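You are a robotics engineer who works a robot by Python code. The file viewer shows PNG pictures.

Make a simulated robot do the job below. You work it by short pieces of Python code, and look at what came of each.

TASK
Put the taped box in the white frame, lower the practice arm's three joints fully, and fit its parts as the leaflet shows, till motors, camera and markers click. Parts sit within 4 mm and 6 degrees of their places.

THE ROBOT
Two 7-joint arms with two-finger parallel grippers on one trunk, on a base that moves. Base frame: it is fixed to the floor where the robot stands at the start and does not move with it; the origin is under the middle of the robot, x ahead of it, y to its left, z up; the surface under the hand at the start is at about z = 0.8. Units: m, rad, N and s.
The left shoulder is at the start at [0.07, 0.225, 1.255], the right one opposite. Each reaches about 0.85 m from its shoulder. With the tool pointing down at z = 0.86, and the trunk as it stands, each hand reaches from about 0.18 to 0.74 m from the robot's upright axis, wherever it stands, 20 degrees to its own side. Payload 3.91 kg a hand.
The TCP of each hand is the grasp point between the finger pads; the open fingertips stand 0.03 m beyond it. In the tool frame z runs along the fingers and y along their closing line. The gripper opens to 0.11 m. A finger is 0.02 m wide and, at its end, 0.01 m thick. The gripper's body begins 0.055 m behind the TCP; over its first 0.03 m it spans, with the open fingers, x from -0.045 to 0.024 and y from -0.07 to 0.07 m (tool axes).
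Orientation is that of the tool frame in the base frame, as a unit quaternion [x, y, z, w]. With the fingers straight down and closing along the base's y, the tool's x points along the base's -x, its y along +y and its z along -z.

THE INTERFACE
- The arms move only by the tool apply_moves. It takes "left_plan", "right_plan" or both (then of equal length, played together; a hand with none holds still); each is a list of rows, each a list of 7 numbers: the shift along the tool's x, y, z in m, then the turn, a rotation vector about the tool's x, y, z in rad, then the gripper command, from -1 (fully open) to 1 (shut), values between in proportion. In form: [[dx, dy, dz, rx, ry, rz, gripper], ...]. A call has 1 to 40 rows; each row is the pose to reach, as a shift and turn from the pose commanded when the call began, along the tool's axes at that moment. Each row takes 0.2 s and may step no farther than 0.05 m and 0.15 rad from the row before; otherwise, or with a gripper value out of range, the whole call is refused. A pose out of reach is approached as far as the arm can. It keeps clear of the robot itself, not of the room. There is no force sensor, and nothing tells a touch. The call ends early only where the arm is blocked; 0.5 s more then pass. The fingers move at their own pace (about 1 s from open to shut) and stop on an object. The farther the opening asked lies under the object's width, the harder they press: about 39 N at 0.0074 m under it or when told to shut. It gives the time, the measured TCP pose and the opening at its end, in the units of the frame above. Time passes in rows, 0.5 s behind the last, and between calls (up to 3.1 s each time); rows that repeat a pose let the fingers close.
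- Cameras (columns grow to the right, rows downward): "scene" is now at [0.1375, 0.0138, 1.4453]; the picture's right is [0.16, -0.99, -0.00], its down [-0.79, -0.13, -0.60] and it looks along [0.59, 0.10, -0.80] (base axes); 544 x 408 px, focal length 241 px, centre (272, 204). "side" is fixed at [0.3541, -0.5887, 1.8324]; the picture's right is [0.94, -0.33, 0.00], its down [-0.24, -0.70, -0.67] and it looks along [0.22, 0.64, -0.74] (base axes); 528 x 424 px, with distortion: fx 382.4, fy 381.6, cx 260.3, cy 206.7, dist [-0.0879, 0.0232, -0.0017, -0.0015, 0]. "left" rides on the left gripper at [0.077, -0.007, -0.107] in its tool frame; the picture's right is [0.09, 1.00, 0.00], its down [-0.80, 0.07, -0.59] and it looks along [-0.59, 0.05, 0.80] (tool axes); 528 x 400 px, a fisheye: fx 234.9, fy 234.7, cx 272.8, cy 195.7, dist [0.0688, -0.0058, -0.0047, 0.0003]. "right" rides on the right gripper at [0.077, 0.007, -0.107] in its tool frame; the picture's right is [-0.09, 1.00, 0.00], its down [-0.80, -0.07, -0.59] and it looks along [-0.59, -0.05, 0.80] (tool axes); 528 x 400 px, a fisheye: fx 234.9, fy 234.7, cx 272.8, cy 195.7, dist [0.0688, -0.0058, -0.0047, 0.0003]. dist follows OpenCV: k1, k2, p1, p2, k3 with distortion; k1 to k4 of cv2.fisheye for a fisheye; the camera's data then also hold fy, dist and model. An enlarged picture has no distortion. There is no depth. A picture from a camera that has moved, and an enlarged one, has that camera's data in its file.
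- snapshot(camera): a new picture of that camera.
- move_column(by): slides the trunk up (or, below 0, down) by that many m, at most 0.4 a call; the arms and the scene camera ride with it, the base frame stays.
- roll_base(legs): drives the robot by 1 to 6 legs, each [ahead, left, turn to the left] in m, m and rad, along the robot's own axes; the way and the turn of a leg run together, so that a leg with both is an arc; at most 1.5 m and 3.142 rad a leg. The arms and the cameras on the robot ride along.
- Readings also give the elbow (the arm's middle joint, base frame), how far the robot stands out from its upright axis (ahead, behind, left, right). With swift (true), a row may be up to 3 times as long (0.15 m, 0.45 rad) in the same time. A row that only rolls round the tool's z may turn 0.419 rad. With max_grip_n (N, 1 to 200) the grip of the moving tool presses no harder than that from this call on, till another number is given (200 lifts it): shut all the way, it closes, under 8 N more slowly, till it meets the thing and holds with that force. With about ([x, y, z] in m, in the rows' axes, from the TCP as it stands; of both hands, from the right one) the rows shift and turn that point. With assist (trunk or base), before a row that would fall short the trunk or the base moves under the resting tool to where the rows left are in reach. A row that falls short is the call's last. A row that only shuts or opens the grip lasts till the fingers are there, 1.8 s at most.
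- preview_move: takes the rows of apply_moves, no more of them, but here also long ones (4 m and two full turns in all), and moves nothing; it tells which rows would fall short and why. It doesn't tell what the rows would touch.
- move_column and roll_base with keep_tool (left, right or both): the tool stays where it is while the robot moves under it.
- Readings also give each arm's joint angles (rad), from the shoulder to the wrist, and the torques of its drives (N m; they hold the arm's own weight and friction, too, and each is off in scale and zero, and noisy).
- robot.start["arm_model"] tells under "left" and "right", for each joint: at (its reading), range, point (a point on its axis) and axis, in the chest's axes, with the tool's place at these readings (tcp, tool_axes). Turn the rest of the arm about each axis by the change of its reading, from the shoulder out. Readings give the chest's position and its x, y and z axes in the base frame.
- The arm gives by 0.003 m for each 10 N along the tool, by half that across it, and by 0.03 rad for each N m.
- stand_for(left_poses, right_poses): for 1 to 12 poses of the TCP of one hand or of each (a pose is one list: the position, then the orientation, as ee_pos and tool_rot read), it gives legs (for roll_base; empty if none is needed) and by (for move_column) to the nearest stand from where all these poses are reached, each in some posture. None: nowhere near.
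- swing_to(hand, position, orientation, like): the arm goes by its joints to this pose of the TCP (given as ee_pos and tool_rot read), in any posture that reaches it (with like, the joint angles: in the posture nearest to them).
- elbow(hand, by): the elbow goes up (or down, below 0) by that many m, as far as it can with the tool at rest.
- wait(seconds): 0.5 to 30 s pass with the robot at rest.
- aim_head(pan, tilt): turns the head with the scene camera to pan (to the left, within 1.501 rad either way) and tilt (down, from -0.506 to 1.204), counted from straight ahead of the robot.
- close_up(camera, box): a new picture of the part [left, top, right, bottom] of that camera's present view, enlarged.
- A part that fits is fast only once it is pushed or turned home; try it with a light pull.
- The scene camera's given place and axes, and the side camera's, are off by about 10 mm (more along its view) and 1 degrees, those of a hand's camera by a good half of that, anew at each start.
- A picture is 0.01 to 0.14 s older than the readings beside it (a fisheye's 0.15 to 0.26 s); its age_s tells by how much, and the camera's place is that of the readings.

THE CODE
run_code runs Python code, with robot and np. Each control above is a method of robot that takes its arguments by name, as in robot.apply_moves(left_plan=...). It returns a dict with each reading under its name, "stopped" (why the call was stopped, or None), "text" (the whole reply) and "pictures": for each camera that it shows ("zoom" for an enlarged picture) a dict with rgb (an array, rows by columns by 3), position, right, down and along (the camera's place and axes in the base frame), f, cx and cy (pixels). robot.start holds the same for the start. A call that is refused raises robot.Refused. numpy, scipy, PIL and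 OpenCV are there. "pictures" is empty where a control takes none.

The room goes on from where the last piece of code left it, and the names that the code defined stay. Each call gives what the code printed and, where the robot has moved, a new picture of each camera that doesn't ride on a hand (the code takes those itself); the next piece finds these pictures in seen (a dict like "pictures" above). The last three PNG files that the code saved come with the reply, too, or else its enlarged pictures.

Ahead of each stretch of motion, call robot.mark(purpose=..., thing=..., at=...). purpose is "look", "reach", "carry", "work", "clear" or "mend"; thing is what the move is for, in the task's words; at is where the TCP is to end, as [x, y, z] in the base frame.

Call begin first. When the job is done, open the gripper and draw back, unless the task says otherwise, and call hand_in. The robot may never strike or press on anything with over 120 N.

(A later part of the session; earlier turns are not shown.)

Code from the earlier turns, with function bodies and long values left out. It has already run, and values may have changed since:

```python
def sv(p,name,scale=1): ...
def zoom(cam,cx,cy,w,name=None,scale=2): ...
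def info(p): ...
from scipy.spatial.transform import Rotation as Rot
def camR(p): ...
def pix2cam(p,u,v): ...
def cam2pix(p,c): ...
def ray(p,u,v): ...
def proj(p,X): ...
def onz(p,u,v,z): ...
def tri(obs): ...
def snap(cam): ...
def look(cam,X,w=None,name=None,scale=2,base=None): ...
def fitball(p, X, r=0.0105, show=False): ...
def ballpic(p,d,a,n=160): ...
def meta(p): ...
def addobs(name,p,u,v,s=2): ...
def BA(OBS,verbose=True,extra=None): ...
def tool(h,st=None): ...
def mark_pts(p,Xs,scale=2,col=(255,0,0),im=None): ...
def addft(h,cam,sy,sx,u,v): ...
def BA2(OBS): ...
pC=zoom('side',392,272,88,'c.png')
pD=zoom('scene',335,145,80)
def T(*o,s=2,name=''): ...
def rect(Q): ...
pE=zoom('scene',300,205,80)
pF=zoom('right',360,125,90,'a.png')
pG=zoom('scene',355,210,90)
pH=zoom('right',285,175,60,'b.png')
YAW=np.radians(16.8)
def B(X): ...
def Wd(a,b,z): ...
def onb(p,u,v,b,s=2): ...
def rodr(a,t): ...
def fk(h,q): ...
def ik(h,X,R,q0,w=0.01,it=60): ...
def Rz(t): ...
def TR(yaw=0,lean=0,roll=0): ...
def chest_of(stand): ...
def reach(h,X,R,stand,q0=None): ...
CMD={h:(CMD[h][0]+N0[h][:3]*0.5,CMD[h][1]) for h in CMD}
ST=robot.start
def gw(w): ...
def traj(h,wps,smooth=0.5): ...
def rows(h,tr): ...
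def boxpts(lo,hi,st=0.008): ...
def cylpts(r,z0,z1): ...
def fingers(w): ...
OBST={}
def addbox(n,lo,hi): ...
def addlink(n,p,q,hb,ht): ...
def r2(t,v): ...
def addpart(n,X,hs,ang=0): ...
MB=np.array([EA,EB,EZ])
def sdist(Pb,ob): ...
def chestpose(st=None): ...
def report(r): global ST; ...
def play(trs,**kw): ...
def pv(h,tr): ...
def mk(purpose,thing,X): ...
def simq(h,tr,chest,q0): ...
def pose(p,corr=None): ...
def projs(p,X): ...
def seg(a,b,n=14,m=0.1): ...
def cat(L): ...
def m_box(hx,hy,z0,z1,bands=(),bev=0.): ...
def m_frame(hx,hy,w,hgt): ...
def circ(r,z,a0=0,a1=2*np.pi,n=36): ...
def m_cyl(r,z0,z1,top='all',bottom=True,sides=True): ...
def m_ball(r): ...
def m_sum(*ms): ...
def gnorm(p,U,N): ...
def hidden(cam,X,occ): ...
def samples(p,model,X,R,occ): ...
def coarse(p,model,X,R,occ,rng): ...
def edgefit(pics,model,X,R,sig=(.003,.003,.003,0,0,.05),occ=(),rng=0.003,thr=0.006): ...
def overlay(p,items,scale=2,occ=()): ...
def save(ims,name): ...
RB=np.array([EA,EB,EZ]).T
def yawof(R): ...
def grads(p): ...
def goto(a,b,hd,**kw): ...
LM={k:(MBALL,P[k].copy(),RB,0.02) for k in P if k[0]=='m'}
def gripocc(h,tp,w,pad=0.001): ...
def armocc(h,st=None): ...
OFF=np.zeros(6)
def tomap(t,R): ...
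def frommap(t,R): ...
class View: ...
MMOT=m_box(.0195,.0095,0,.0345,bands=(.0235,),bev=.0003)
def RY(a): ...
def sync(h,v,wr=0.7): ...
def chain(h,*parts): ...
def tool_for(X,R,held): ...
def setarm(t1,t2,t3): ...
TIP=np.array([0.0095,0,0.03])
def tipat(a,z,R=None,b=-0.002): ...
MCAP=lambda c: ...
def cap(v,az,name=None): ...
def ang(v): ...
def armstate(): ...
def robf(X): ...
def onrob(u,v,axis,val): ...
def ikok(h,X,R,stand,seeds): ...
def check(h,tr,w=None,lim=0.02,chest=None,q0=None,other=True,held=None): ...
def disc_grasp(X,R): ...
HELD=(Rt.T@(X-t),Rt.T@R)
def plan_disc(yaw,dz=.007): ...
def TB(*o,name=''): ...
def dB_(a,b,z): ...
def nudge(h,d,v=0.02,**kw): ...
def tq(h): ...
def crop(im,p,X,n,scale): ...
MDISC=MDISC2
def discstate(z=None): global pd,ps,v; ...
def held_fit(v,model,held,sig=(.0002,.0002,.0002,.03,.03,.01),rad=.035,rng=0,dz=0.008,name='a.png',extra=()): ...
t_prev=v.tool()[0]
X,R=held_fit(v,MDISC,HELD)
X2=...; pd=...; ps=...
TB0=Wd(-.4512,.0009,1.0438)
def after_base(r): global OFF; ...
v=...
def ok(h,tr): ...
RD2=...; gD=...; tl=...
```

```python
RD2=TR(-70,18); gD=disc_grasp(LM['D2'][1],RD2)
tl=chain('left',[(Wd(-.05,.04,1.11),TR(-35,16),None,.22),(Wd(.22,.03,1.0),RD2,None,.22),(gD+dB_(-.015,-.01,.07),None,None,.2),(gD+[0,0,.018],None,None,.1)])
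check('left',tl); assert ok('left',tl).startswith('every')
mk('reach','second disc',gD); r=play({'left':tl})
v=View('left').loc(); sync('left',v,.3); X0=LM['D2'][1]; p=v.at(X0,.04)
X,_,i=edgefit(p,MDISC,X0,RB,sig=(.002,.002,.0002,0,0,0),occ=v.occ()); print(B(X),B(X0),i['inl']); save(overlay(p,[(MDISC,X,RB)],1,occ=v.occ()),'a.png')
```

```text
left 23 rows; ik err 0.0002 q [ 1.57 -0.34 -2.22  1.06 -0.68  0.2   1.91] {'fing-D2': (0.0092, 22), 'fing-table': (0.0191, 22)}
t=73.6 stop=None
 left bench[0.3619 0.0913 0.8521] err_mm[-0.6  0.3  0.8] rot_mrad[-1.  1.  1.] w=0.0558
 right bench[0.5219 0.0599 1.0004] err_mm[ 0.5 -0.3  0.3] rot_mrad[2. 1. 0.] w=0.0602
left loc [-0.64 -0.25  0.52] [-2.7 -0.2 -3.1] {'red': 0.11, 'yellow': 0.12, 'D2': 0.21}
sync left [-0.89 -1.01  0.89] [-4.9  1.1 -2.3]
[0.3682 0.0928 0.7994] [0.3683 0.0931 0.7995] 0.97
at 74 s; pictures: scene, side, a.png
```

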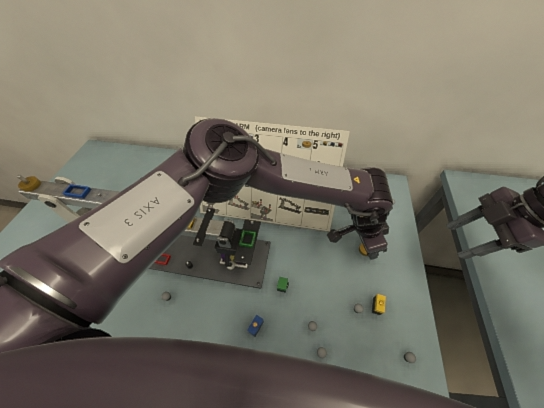

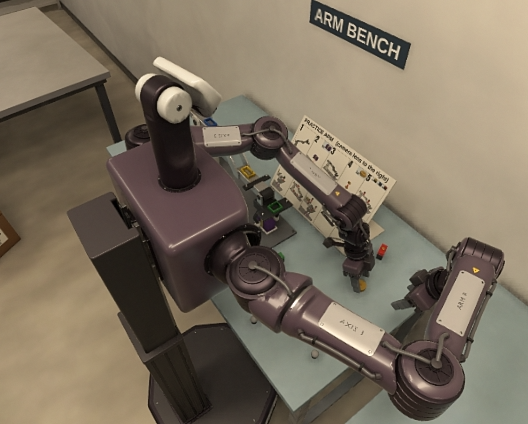

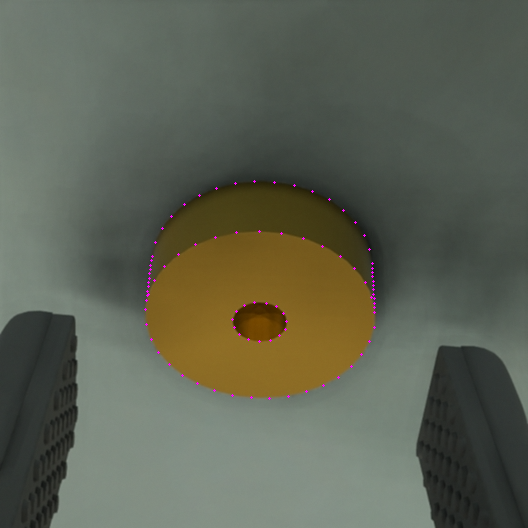

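```python
tl=chain('left',[(gD+[0,0,.007],RD2,gw(.05),.05),(gD,None,None,.03)],1.0); print(ok('left',tl))
r=play({'left':tl},max_grip_n=20)
X0=LM['D2'][1]; del LM['D2'],OBST['D2']
v=View('left').loc(); p=v.at(X0,.035)
X,R,i=edgefit(p,MDISC,X0,RB,sig=(.002,.002,.0003,.003,.003,0),occ=v.occ()); t,Rt=v.tool(); print(B(X),i,B(t+Rt@TIP))
HELD=(Rt.T@(X-t),Rt.T@R); print(HELD[0]); save(overlay(p,[(MDISC,X,R)],1,occ=v.occ()),'a.png')
if abs(r['left_grip_width']-.037)<.002:
    sync('left',v,.2); p0=CMD['left'][0]
    tl=chain('left',[(p0+[0,0,.04],None,None,.1),(Wd(.24,.04,1.0),None,None,.22),(Wd(.05,.08,1.11),TR(-40,18),None,.22),(Wd(-.08,.115,1.14),TR(-15,18),None,.22)]); check('left',tl,w=.038); print(ok('left',tl))
```

```text
every row is in reach
t=75.9 stop=None
 left bench[0.3641 0.0913 0.8335] err_mm[1.7 0.4 0.2] rot_mrad[2. 3. 4.] w=0.0368
 right bench[0.522  0.0597 1.0003] err_mm[ 0.6 -0.4  0.2] rot_mrad[2. 1. 0.] w=0.0602
left loc [-1.03 -1.69 -0.13] [-0.4  1.  -3.5] {'red': 0.03, 'yellow': 0.07}
[0.3686 0.0911 0.7993] {'inl': 1.0, 'n': 58, 'sd': array([0.17, 0.19, 0.23, 2.76, 2.78, 0.  ])} [0.3629 0.0891 0.8024]
[ 0.0047 -0.      0.0348]
sync left [ 0.38 -1.98  0.56] [ 2.1  3.  -1.3]
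left 18 rows; ik err 0.0002 q [ 2.1   1.01 -1.79  1.92 -1.44  0.16  2.22] {'fing-table': (0.0057, 0)}
every row is in reach
at 76 s; pictures: scene, side, a.png
```

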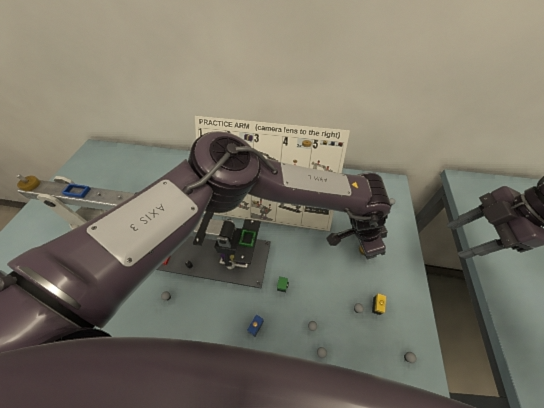

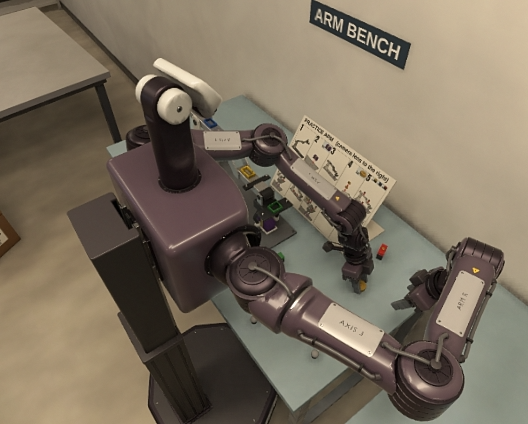

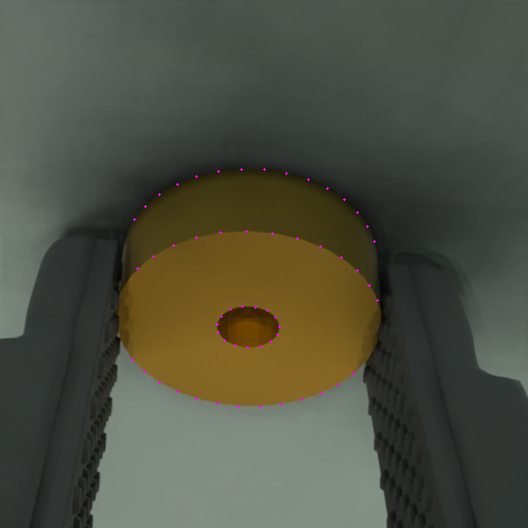

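```python
HELDL=HELD
mk('carry','second disc',TB0+[0,0,.045]); r=play({'left':tl})
def part_grasp(X,R,ztip,dx=0.0):
    "TCP so that the lowest fingertip corner is ztip over the part's foot and the pad is centred on the part's axis near the tip"
    u=np.r_[R[:2,0]/np.linalg.norm(R[:2,0]),0]
    return np.asarray(X)+[0,0,ztip]+u*(0.0055+dx)-R@TIP
Xr=LM['red'][1]; Rr=TR(yawof(LM['red'][2]),25); gR=part_grasp(Xr,Rr,.0135); print(Rr.T@(Xr+[0,0,.024]-gR))
trr=chain('right',[(Wd(.42,.2,.97),Rr,None,.2),(gR-Rr[:,2]*.04+[0,0,.03],None,gw(.062),.15),(gR+[0,0,.028],None,None,.08)])
t2=trr+[(gR,Rr,trr[-1][2])]; check('right',t2); print(ok('right',t2))
```

```text
t=80.7 stop=None
 left bench[-0.0805  0.117   1.137 ] err_mm[-0.5  2.  -3. ] rot_mrad[ 0. -4.  2.] w=0.0368
 right bench[0.5215 0.0598 1.0005] err_mm[ 0.1 -0.4  0.4] rot_mrad[2. 1. 0.] w=0.0602
[0.0001 0.     0.0228]
right 14 rows; ik err 0.0002 q [ 1.36  0.08 -2.33  0.3  -0.97  1.07  0.15] {'fing-red': (0.0108, 13), 'fing-table': (0.0123, 13)}
every row is in reach
at 81 s; pictures: scene, side
```

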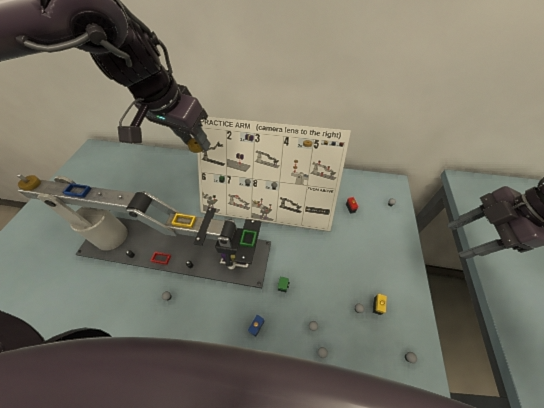

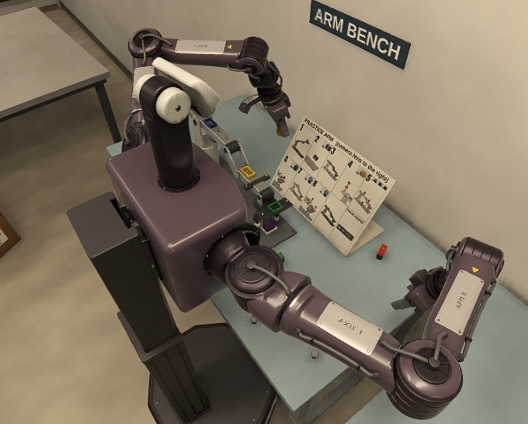

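```python
for ln in (22,25,28):
    R_=TR(0,ln); g=part_grasp(Wd(-.2098,-.0396,.810),R_,.0135)
    print(ln,end=' '); check('right',[(g+[0,0,.015],R_,gw(.04)),(g,R_,gw(.04)),(g-[0,0,.003],R_,gw(.052))],chest=chest_of((-.2,-.53,0,0)),other=False,lim=.03,q0=np.array([1.5,.2,-2,1.4,-1,-.3,2.8]))
mk('reach','red motor',gR); r=play({'right':trr})
v=View('right').loc(); sync('right',v,.3); p=v.at(Xr+[0,0,.018],.04)
X,R,i=edgefit(p,MMOT,Xr,LM['red'][2],sig=(.002,.002,.0003,0,0,.03),occ=v.occ()); print(B(X),B(Xr),yawof(R),i['inl']); save(overlay(p,[(MMOT,X,R)],2,occ=v.occ()),'a.png')
```

```text
22 right 3 rows; ik err 0.0 q [ 1.49  0.14 -2.    1.55 -1.07 -0.45  2.97] {'body-kink': (0.0221, 0), 'fing-plate': (0.0093, 2), 'fing-table': (0.0198, 2)}
25 right 3 rows; ik err 0.0 q [ 1.47  0.15 -1.99  1.58 -1.07 -0.53  2.98] {'body-kink': (0.0288, 0), 'fing-plate': (0.0093, 2), 'fing-table': (0.0198, 2)}
28 right 3 rows; ik err 0.0 q [ 1.43  0.16 -1.96  1.6  -1.08 -0.63  2.97] {'fing-plate': (0.0093, 2), 'fing-table': (0.0198, 2)}
t=83.9 stop=None
 left bench[-0.0823  0.1169  1.1377] err_mm[-2.3  1.9 -2.3] rot_mrad[ 1. -8.  2.] w=0.0368
 right bench[0.3325 0.241  0.8726] err_mm[-1.3  1.9  0.4] rot_mrad[ 1.  2. -1.] w=0.0628
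right loc [ 0.06 -1.93  1.34] [ 0.8 -2.7  0.7] {'m4': 0.09, 'm5': 0.03, 'm6': 0.17, 'red': 0.05, 'yellow': 0.67}
sync right [-1.3  -0.82  0.72] [ 0.9 -1.8  0.1]
[0.3243 0.236  0.7996] [0.325  0.2354 0.7995] 112.09 0.59
at 84 s; pictures: scene, side, a.png
```

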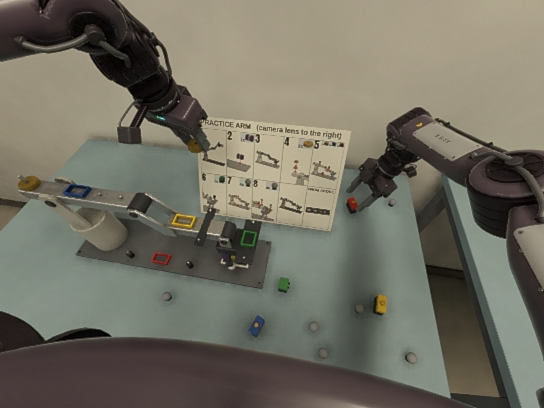

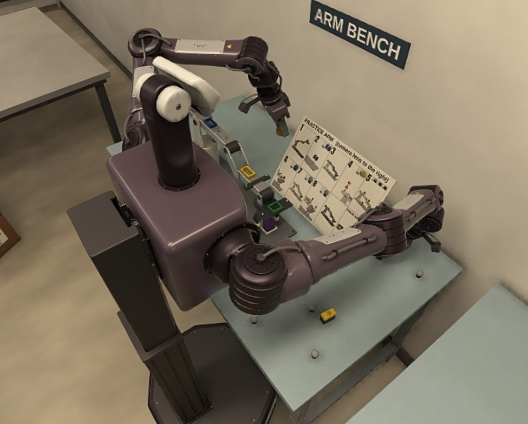

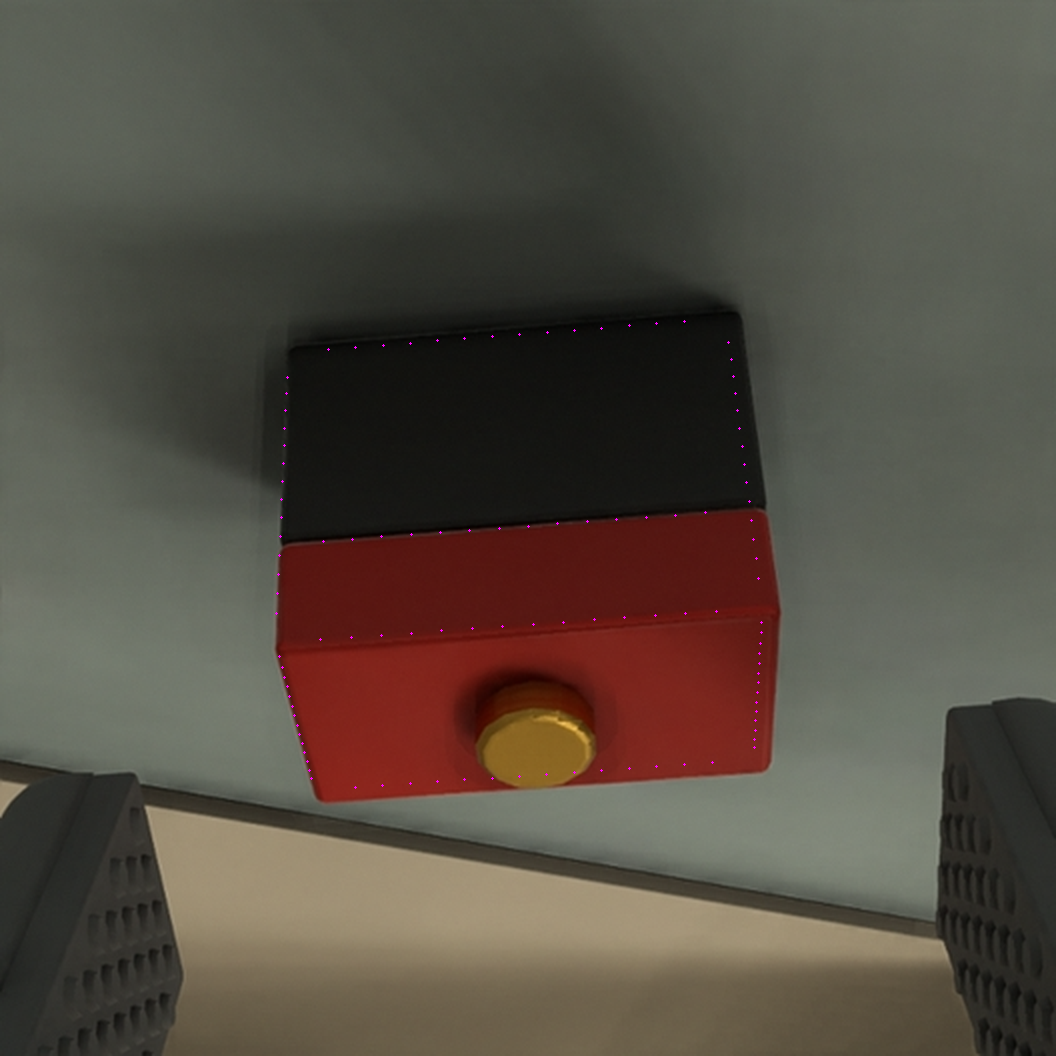

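```python
best=[]
for H in (.035,.0355,.036):
    for bd in (.0235,.024,.025):
        M_=m_box(.02,.01,0,H,bands=(bd,),bev=.0001); X,R,i=edgefit([p,pC,pD],M_,Xr,LM['red'][2],sig=(.002,.002,.001,0,0,.03),occ=v.occ(),rng=0); best.append((i['inl'],H,bd,B(X),yawof(R)))
for b_ in sorted(best,key=lambda x:-x[0])[:4]: print(b_)
_,H,bd,_,_=max(best,key=lambda x:x[0]); MMOT=m_box(.02,.01,0,H,bands=(bd,),bev=.0001)
X,R,i=edgefit(p,MMOT,Xr,LM['red'][2],sig=(.002,.002,.0003,0,0,.03),occ=v.occ()); print(B(X),yawof(R),i['inl']); save(overlay(p,[(MMOT,X,R)],2,occ=v.occ()),'a.png')
for n,pics in (('blue',[pE,pF]),('yellow',[pG,pH])):
    X2,R2_,i=edgefit(pics,MMOT,LM[n][1],LM[n][2],sig=(.002,.002,.0003,0,0,.03),rng=0.001); LM[n]=(MMOT,X2,R2_,.035); print(n,B(X2),yawof(R2_),i['inl'])
MCAM=m_box(.012,.015,0,.030,bands=(.018,),bev=.0001); X2,R2_,i=edgefit([pE,pF],MCAM,LM['green'][1],LM['green'][2],sig=(.002,.002,.0003,0,0,.03),rng=0.001); print('green',B(X2),yawof(R2_),i['inl']); save(overlay(pE,[(MCAM,X2,R2_),LM['blue'][:3]]),'b.png'); LM['green']=(MCAM,X2,R2_,.03)
```

```text
(0.97, 0.035, 0.024, array([0.3248, 0.2354, 0.8   ]), 112.52)
(0.95, 0.036, 0.025, array([0.3249, 0.2355, 0.7991]), 112.48)
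(0.94, 0.0355, 0.025, array([0.325 , 0.2355, 0.7994]), 112.5)
(0.93, 0.035, 0.025, array([0.3248, 0.2354, 0.7999]), 112.74)
[0.3242 0.2352 0.7994] 112.43 0.98
blue [ 0.096  -0.1624  0.8005] 69.83 0.99
yellow [ 0.3889 -0.0617  0.8001] 80.78 0.96
green [ 0.1442 -0.0528  0.7994] -3.02 0.87
at 84 s; pictures: a.png, b.png
```

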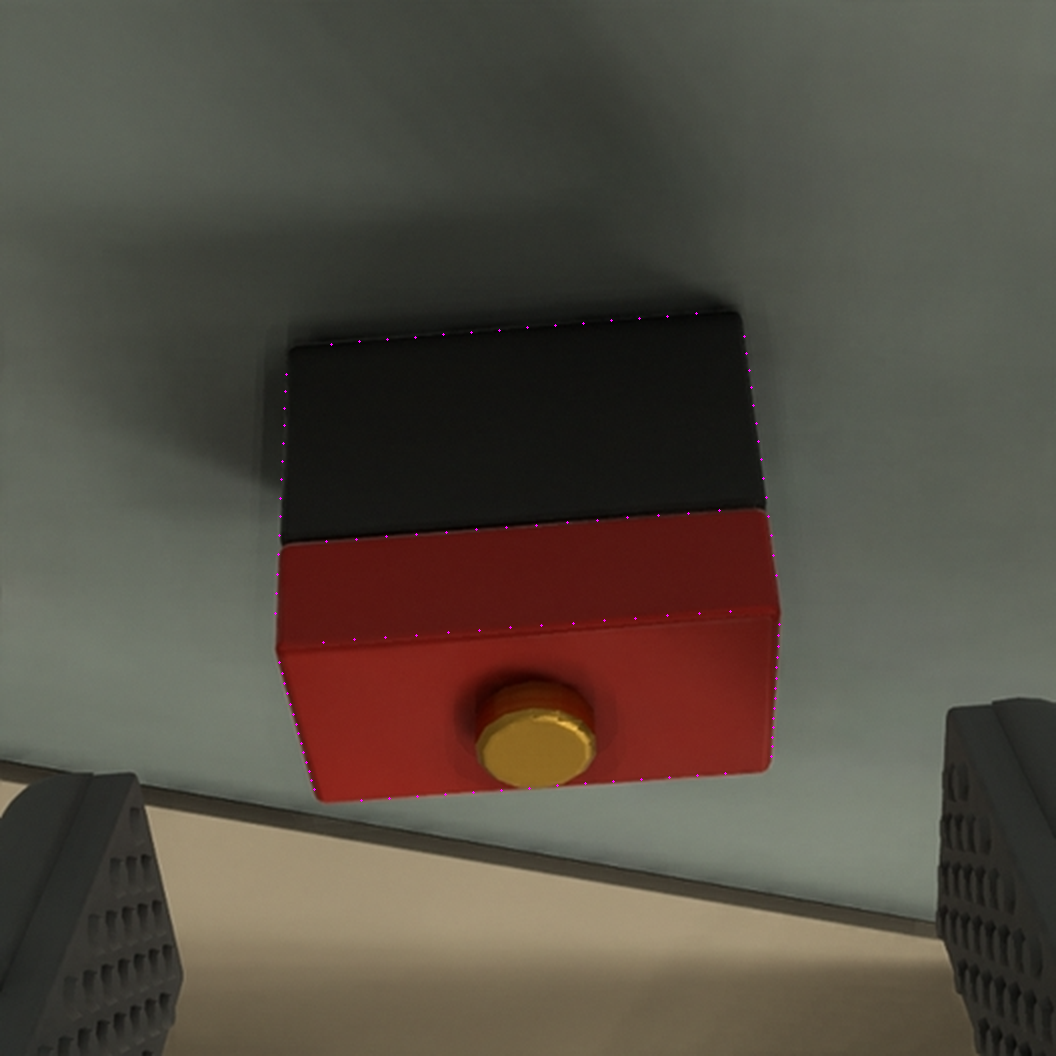

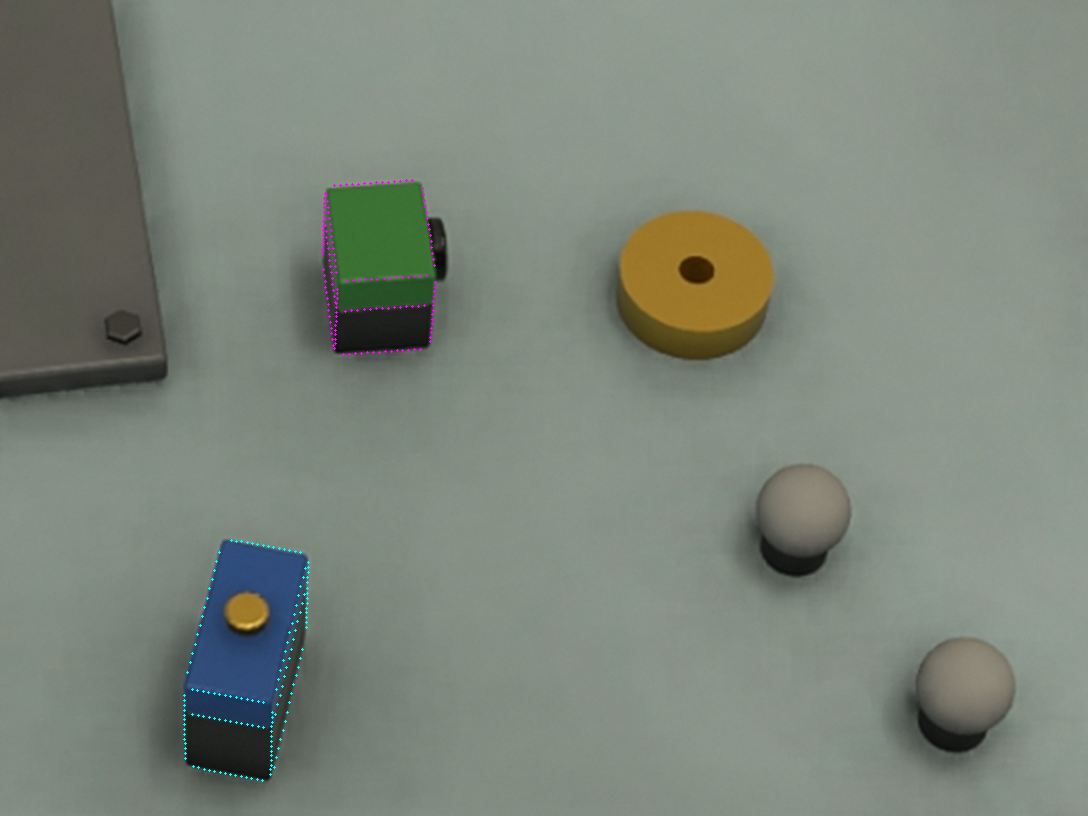

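```python
Rr=TR(yawof(R),25); gR=part_grasp(X,Rr,.014); Xr,Rrm=X,R
trr=chain('right',[(gR+[0,0,.01],Rr,gw(.054),.05),(gR,None,None,.03)],1.0); print(ok('right',trr))
r=play({'right':trr},max_grip_n=40)
del LM['red'],OBST['red']
v=View('right').loc(); p=v.at(Xr+[0,0,.018],.035)
X,R,i=edgefit(p,MMOT,Xr,Rrm,sig=(.002,.002,.0004,.01,.01,.02),occ=v.occ(),rng=.002); t,Rt=v.tool(); print(B(X),yawof(R),i,B(t+Rt@TIP))
HELDR=(Rt.T@(X-t),Rt.T@R); print(HELDR[0],np.degrees(Rot.from_matrix(HELDR[1]@(TR(0,25).T@RB).T).as_rotvec())); save(overlay(p,[(MMOT,X,R)],2,occ=v.occ()),'a.png')
sync('right',v,.2)
# next stand
gRF=part_grasp(Wd(-.2098,-.0396,.810),TR(0,25),.014); gBF=part_grasp(Wd(-.3298,0,1.044),TR(0,20),.014); gBL=part_grasp(LM['blue'][1],TR(69.8,20),.014); gT=disc_grasp(TB0,TR(-10,18))+[0,0,.285]
for s in [(-.2,-.53,0,0),(-.26,-.53,-8,0),(-.30,-.53,-12,0),(-.30,-.50,-12,0),(-.30,-.53,0,0),(-.26,-.50,0,0),(-.36,-.50,-15,0)]:
    print(s,end=' ')
    for h,X_,R_,q0 in (('right',gRF,TR(0,25),[1.5,.2,-2,1.4,-1,-.3,2.8]),('right',gBF+[0,0,.02],TR(0,20),[1.9,.1,-2,1.4,-1.2,.2,2.8]),('right',gBL,TR(69.8,20),[1.6,.8,-2.2,1.8,-.8,0,1.5]),('left',gT,TR(-10,18),[2.2,.8,-2,1.8,-1.4,.2,2.2])):
        q,e,el=reach(h,X_,R_,s,np.array(q0)); print('| %.3f j2 %.2f j4 %.2f j5 %.2f j7 %.2f'%(e,q[1],q[3],q[4],q[6]),end=' ')
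    print()
```

```text
every row is in reach
t=87.2 stop=None
 left bench[-0.0823  0.1169  1.1377] err_mm[-2.3  1.9 -2.3] rot_mrad[ 1. -8.  2.] w=0.0368
 right bench[0.3346 0.2411 0.8451] err_mm[1.5 2.3 0.5] rot_mrad[0. 1. 4.] w=0.0391
right loc [-0.75 -0.11  0.36] [ 1.7 -1.3  0.1] {'m4': 0.12, 'm5': 0.09, 'm6': 0.15}
[0.3238 0.2362 0.7996] 112.8 {'inl': 0.96, 'n': 67, 'sd': array([ 0.21,  0.25,  0.26,  6.16,  6.7 , 11.1 ])} [0.3301 0.2388 0.8134]
[0.0091 0.     0.0454] [-0.047  -0.1515 -0.1682]
sync right [0.78 1.54 0.07] [ 0.6 -1.3  3.5]
(-0.2, -0.53, 0, 0) | 0.000 j2 0.14 j4 1.59 j5 -1.07 j7 3.00 | 0.000 j2 -0.24 j4 1.16 j5 -1.34 j7 2.98 | 0.000 j2 1.39 j4 1.99 j5 -0.71 j7 0.86 | 0.000 j2 0.93 j4 1.83 j5 -1.32 j7 2.29 
(-0.26, -0.53, -8, 0) | 0.000 j2 0.16 j4 1.60 j5 -0.98 j7 2.84 | 0.000 j2 -0.22 j4 1.24 j5 -1.28 j7 2.92 | 0.000 j2 1.21 j4 1.82 j5 -0.71 j7 0.78 | 0.000 j2 1.01 j4 1.96 j5 -1.38 j7 2.46 
(-0.3, -0.53, -12, 0) | 0.000 j2 0.19 j4 1.62 j5 -0.92 j7 2.74 | 0.000 j2 -0.18 j4 1.29 j5 -1.26 j7 2.87 | 0.000 j2 1.12 j4 1.69 j5 -0.71 j7 0.71 | 0.000 j2 1.01 j4 2.01 j5 -1.41 j7 2.58 
(-0.3, -0.5, -12, 0) | 0.000 j2 0.22 j4 1.72 j5 -0.95 j7 2.80 | 0.000 j2 -0.14 j4 1.43 j5 -1.28 j7 2.96 | 0.000 j2 1.22 j4 1.77 j5 -0.73 j7 0.68 | 0.000 j2 1.05 j4 2.13 j5 -1.44 j7 2.65 
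(-0.3, -0.53, 0, 0) | 0.000 j2 0.46 j4 1.80 j5 -0.94 j7 2.84 | 0.000 j2 0.10 j4 1.53 j5 -1.31 j7 3.00 | 0.000 j2 1.53 j4 1.79 j5 -0.83 j7 0.58 | 0.000 j2 0.68 j4 1.82 j5 -1.30 j7 2.54 
(-0.26, -0.5, 0, 0) | 0.000 j2 0.34 j4 1.82 j5 -1.04 j7 3.00 | 0.008 j2 0.01 j4 1.46 j5 -1.47 j7 3.00 | 0.000 j2 1.61 j4 1.96 j5 -0.83 j7 0.63 | 0.000 j2 0.85 j4 1.97 j5 -1.33 j7 2.51 
(-0.36, -0.5, -15, 0) | 0.000 j2 0.34 j4 1.76 j5 -0.85 j7 2.65 | 0.000 j2 -0.02 j4 1.54 j5 -1.24 j7 2.89 | 0.000 j2 1.14 j4 1.59 j5 -0.74 j7 0.57 | 0.000 j2 0.93 j4 2.12 j5 -1.43 j7 2.82
at 87 s; pictures: scene, side, a.png
```

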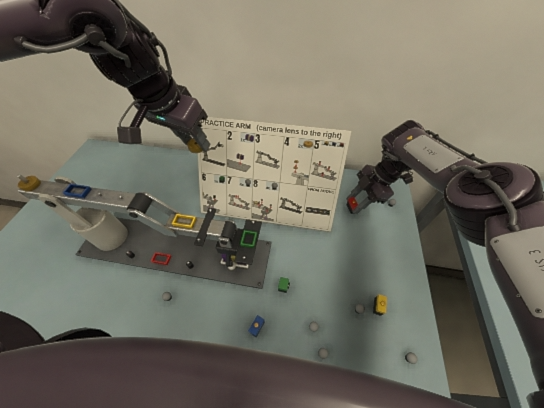

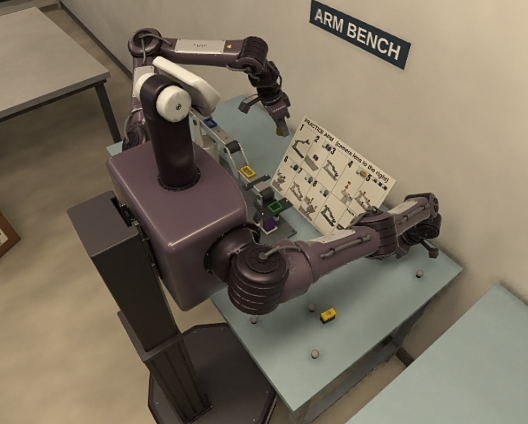

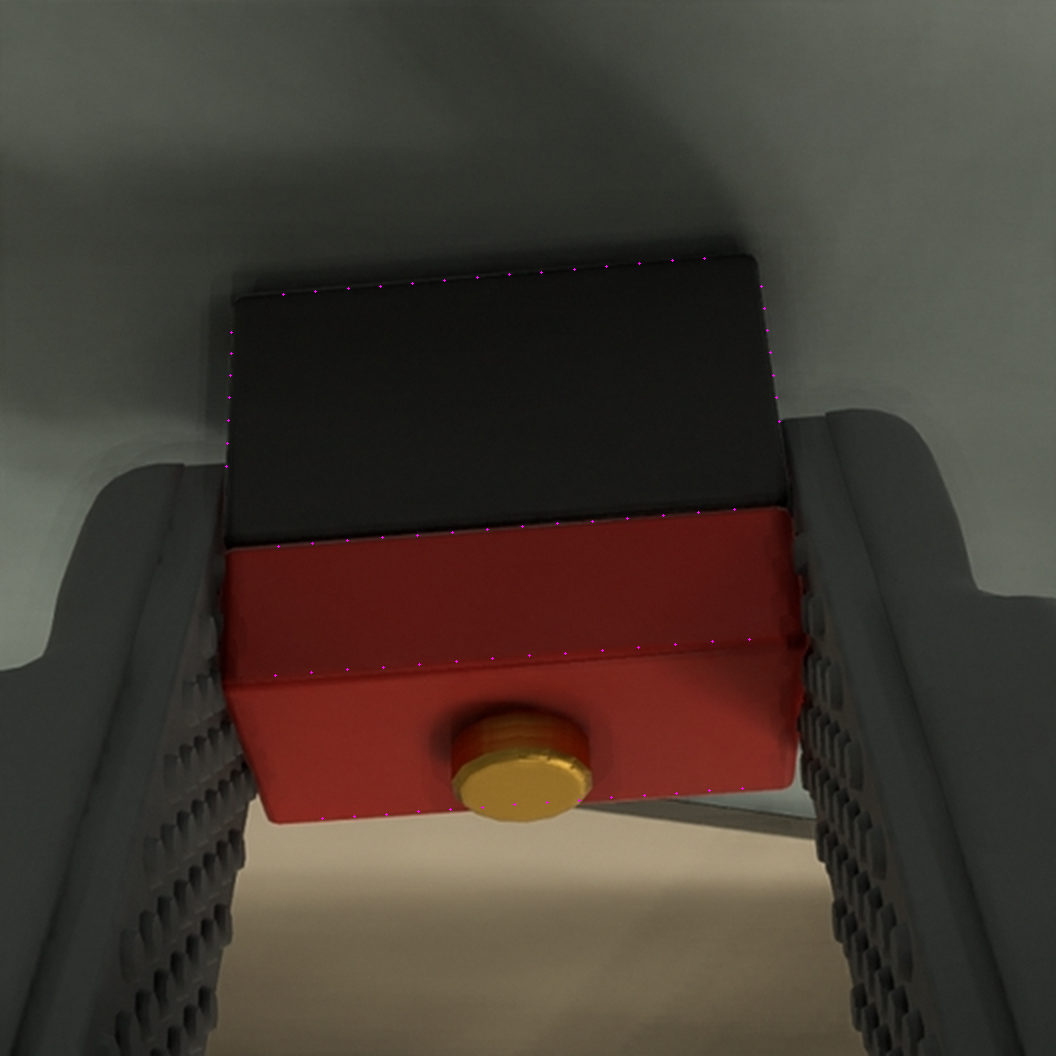

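```python
sdn=snap('side'); print('box on floor',B(onz(sdn,18,238,0)),'other table',B(onz(sdn,108,78,.75)),B(onz(sdn,0,118,.75)))
MOTP=boxpts([-.02,-.01,0],[.02,.01,.039])
p0=CMD['right'][0]
trr=chain('right',[(p0+dB_(.005,0,.05),None,None,.1),(Wd(.38,.10,.95),TR(85,25),None,.2),(Wd(.37,-.045,.95),TR(45,25),None,.2)])
check('right',trr,w=.04,held=HELDR[0]+MOTP@HELDR[1].T); txt=ok('right',trr); print(txt)
if txt.startswith('every'):
    mk('carry','red motor',gRF); r=play({'right':trr})
```

```text
box on floor [-1.3532 -0.9165  0.    ] other table [-1.4494 -0.054   0.75  ] [-1.4134 -0.6559  0.75  ]
right 15 rows; ik err 0.0002 q [ 1.2   1.51 -1.54  2.48 -0.92 -0.32  1.59] {'fing-table': (0.0167, 0), 'held-table': (0.0031, 0)}
every row is in reach
t=91.4 stop=None
 left bench[-0.0805  0.1173  1.1388] err_mm[-0.5  2.3 -1.2] rot_mrad[ 2. -6.  2.] w=0.0368
 right bench[ 0.3701 -0.0459  0.9476] err_mm[ 0.1 -0.9 -2.4] rot_mrad[-3.  0.  4.] w=0.0391
at 91 s; pictures: scene, side
```

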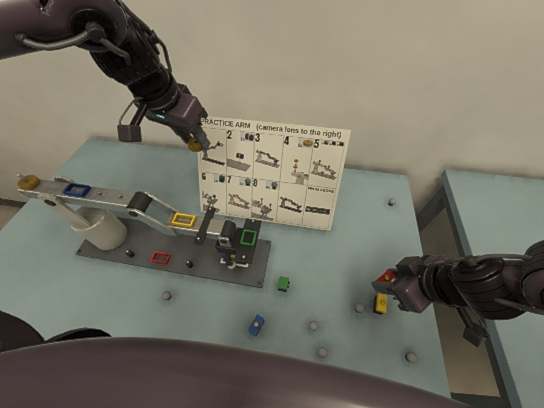

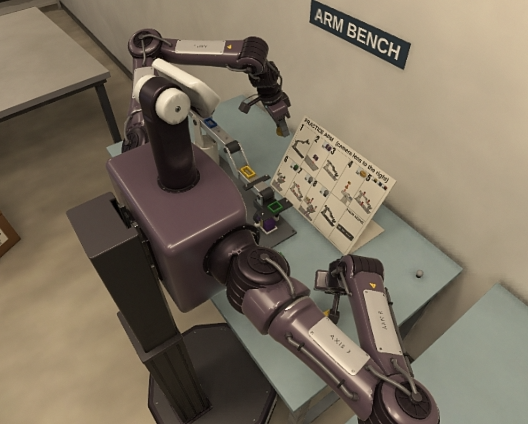

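```python
def after_base(r):
    report(r)
    for h in CMD: CMD[h]=View(h).tool()
    c,Rc=chestpose(r); print('chest',B(c),np.degrees(np.arctan2(Rc[1,0],Rc[0,0])-YAW))
    if r['stopped']: print(r['text'])
mk('carry','second disc',TB0+[0,0,.045]); r=goto(-0.30,-0.54,-12)
vs=View('scene').loc(sig=(.002,.004),rng=.006)
v=View('left').loc(rng=.005); sync('left',v,.7); t,Rt=v.tool(); print(B(t+Rt@HELDL[0]))
X,R=held_fit(v,MDISC,HELDL,rad=.06,extra=[LM['D1p'][:3]])
```

```text
leg [-0.2006  0.4508] -0.22322419590427217
t=94.4 stop=None
 left bench[-0.4174  0.0059  1.1376] err_mm[-337.4 -109.1   -2.4] rot_mrad[  -3.    0. -232.] w=0.0368
 right bench[-0.0156 -0.2577  0.9468] err_mm[-385.6 -212.7   -3.2] rot_mrad[  -3.    1. -230.] w=0.0391
chest [-0.2913 -0.5353  1.2554] -12.803371399722701
scene loc [ 0.05  0.84 -0.41] [-0.8 -0.8 -0.1] {'m1': 0.24, 'm2': 0.07, 'm6': 0.11, 'm8': 0.14, 'rf': 0.14, 'blue': 0.43, 'yellow': 0.04, 'green': 0.21, 'bf': 0.21, 'yf': 0.03, 'gf': 0.08, 'p1': 0.12, 'p2': 0.05, 'D1p': 0.04}
left loc [-0.74  0.9  -1.39] [ 1.5 -2.2 -1.3] {'m2': 0.07, 'm3': 0.22, 'm6': 0.42, 'rf': 0.06, 'blue': 0.54, 'yellow': 0.13, 'green': 0.16, 'bf': 0.22, 'yf': 0.11, 'p1': 0.13, 'p2': 0.2, 'D1p': 0.11}
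sync left [-0.42  0.96 -1.13] [ 1.5 -2.2 -1.3]
[-0.4145  0.0114  1.102 ]
held at [-0.4146  0.0114  1.1019] yaw 41.69 tilt deg [-0.25  0.34] slip mm [-0.04  0.01 -0.03] 1.0
at 94 s; pictures: scene, side, a.png
```

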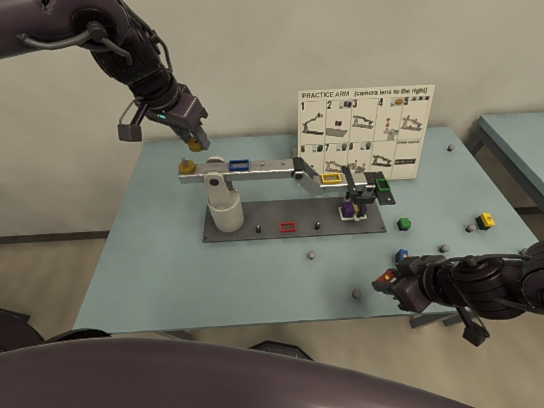

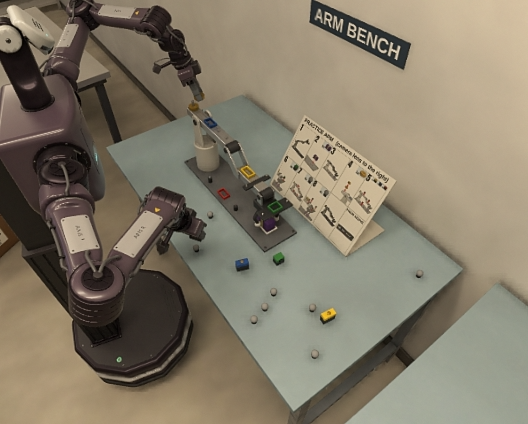

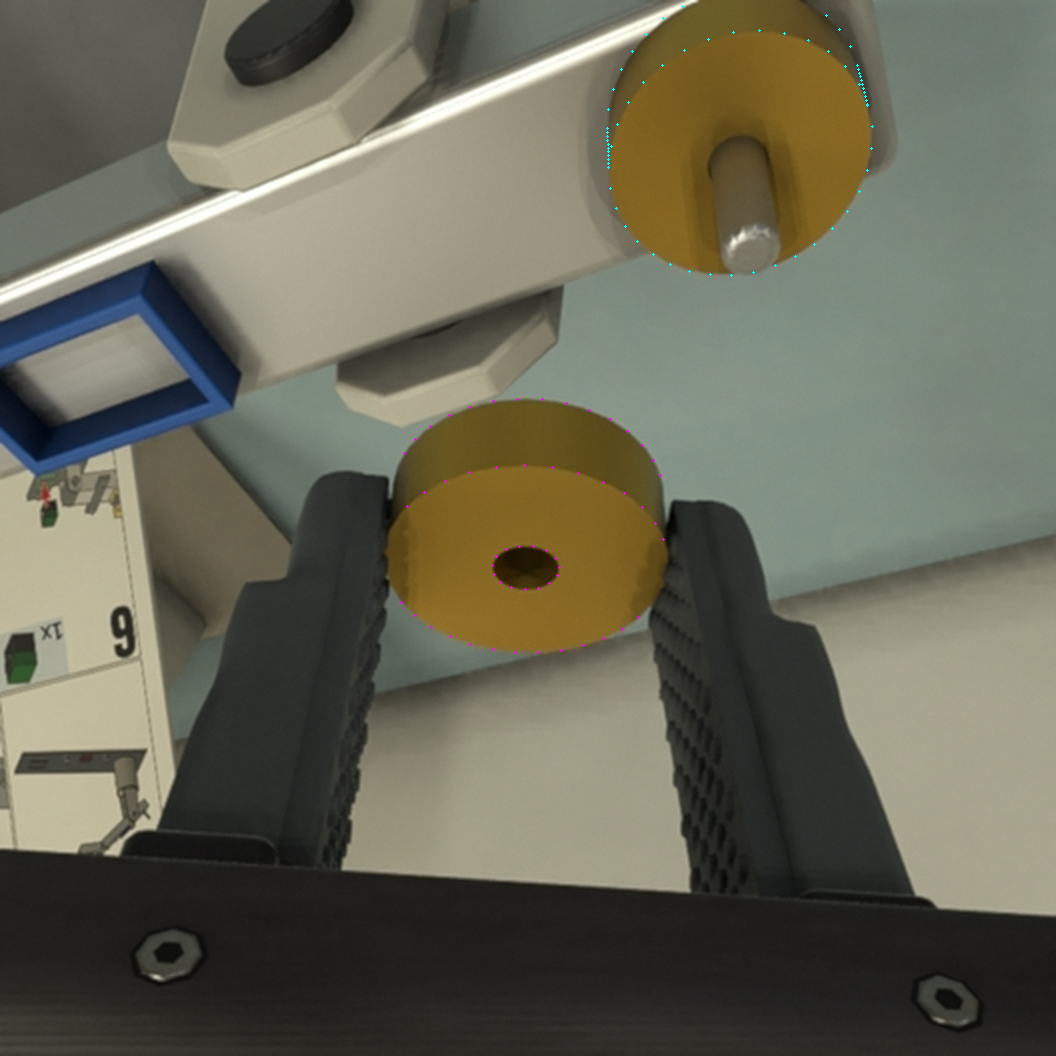

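```python
HELD=HELDL; ZPT=1.078
Rd=RY(yawof(R)); Xt,Rt=tool_for(np.r_[TB0[:2],ZPT+.004],Rd,HELD)
tl=chain('left',[(Xt+[0,0,.012],Rt,None,.08),(Xt,None,None,.025)]); print(ok('left',tl)); r=play({'left':tl})
NL=['rf','bf','p1','p2','m2','m1','D1p','yf']
def discstate():
    global v,ps,pd,t_prev
    v=View('left').loc(names=NL); print('moved',(MB@(v.tool()[0]-t_prev)*1000).round(2)); t_prev=v.tool()[0]
    X,R=held_fit(v,MDISC,HELD,extra=[LM['D1p'][:3]]); print('disc-pin',(MB@(X-TB0)*1000).round(2),tq('left'))
    vs=View('scene').loc(verbose=False); ps=vs.at(X,.04); vd=View('side'); pd=vd.at(X,.04); occ=gripocc('left',v.tool(),.037)
    X2,_,i=edgefit([ps,pd],MDISC,X,RB,sig=(.001,.001,.001,0,0,0),occ=occ,rng=0)
    X3,_,i3=edgefit([ps,pd],LM['D1p'][0],LM['D1p'][1],RB,sig=(.001,.001,.001,0,0,0),occ=occ+[(X+[0,0,.006],np.array([.019,.019,.006]),RB)],rng=0)
    print('fixed cams',(MB@(X2-TB0)*1000).round(2),i['inl'],'first disc',(MB@(X3-TB0)*1000).round(2),i3['inl']); return X,X2
X,X2=discstate()
```

```text
every row is in reach
t=96.3 stop=None
 left bench[-0.4572 -0.0045  1.117 ] err_mm[-3.1  0.2  0.4] rot_mrad[-2. -3.  1.] w=0.0368
 right bench[-0.0159 -0.2568  0.9479] err_mm[0.5 0.8 1.5] rot_mrad[ 1. -3.  2.] w=0.0391
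left loc [ 0.85  0.83 -0.78] [-0.7 -2.4 -0.4] {'rf': 0.05, 'bf': 0.15, 'p1': 0.12, 'p2': 0.21, 'm2': 0.06, 'D1p': 0.11, 'yf': 0.28}
moved [-2.54  0.39 11.58]
held at [-0.4519  0.0009  1.0822] yaw 41.74 tilt deg [-0.2   0.34] slip mm [-0.04 -0.   -0.03] 1.0
disc-pin [-0.71  0.01 38.4 ] [16.21 -3.49  8.95 -2.08  0.39 -0.25 -0.16]
fixed cams [-1.21 -0.69 38.95] 1.0 first disc [-0.2   0.44 -0.22] 0.99
at 96 s; pictures: scene, side, a.png
```

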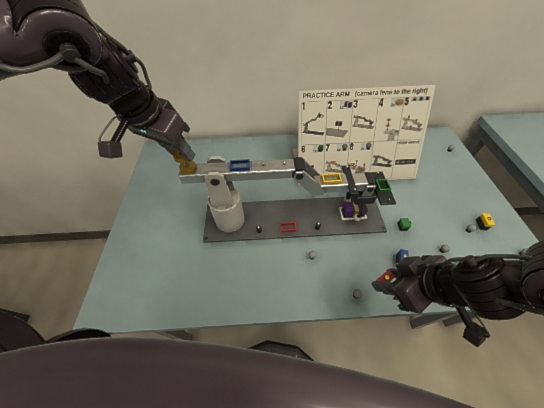

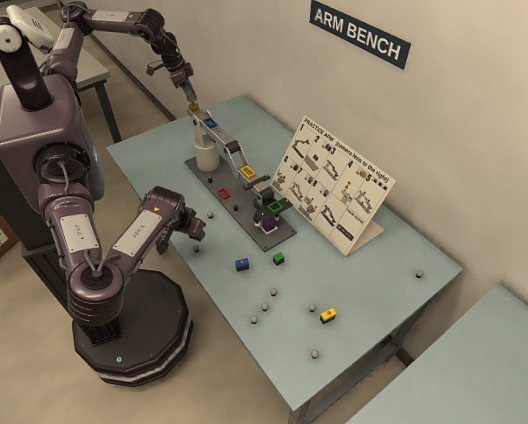

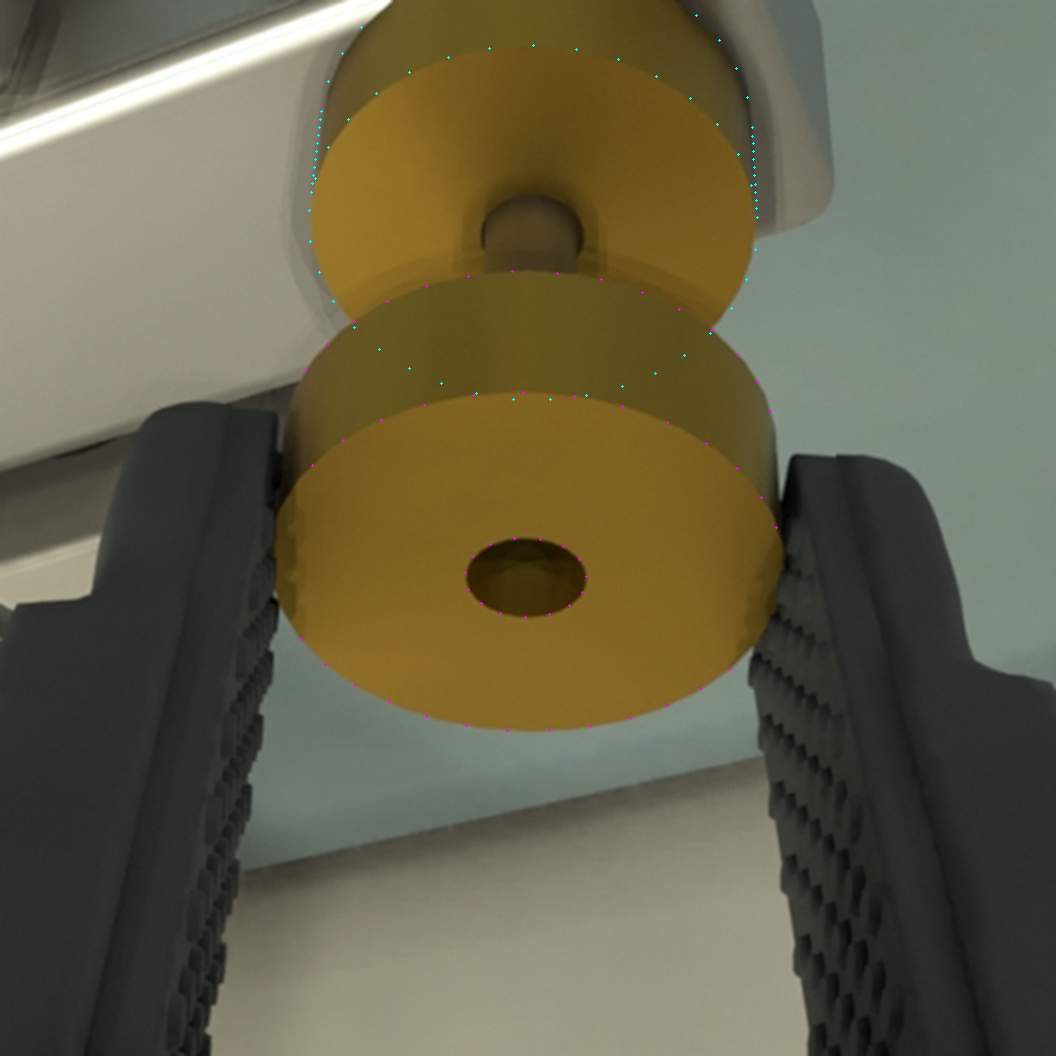

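```python
sync('left',v,.2); p0=CMD['left'][0]
tl=chain('left',[(p0+dB_(.001,.0005,-.003),None,None,.012),(p0+dB_(.001,.0005,-.007),None,None,.012)]); r=play({'left':tl})
X,X2=discstate()
```

```text
sync left [-0.85  0.1   0.23] [-2.4 -5.3  0.8]
t=97.8 stop=None
 left bench[-0.4554 -0.0044  1.1099] err_mm[-1.4 -0.3  0.1] rot_mrad[-4. -2.  3.] w=0.0368
 right bench[-0.0159 -0.2569  0.948 ] err_mm[0.5 0.7 1.6] rot_mrad[ 1. -3.  2.] w=0.0391
left loc [ 1.43  0.62 -1.32] [ 0.  -1.6 -1.1] {'rf': 0.05, 'bf': 0.14, 'p1': 0.18, 'p2': 0.25, 'm2': 0.11, 'D1p': 0.05, 'yf': 1.59}
moved [ 0.93  0.47 -7.06]
held at [-0.451   0.0014  1.0751] yaw 41.75 tilt deg [-0.18  0.37] slip mm [-0.05 -0.01 -0.04] 1.0
disc-pin [ 0.21  0.45 31.34] [16.2  -4.41  8.76 -2.45  0.38 -0.29 -0.09]
fixed cams [ 0.03 -0.48 32.04] 1.0 first disc [-0.17  0.35 -0.12] 0.98
at 98 s; pictures: scene, side, a.png
```

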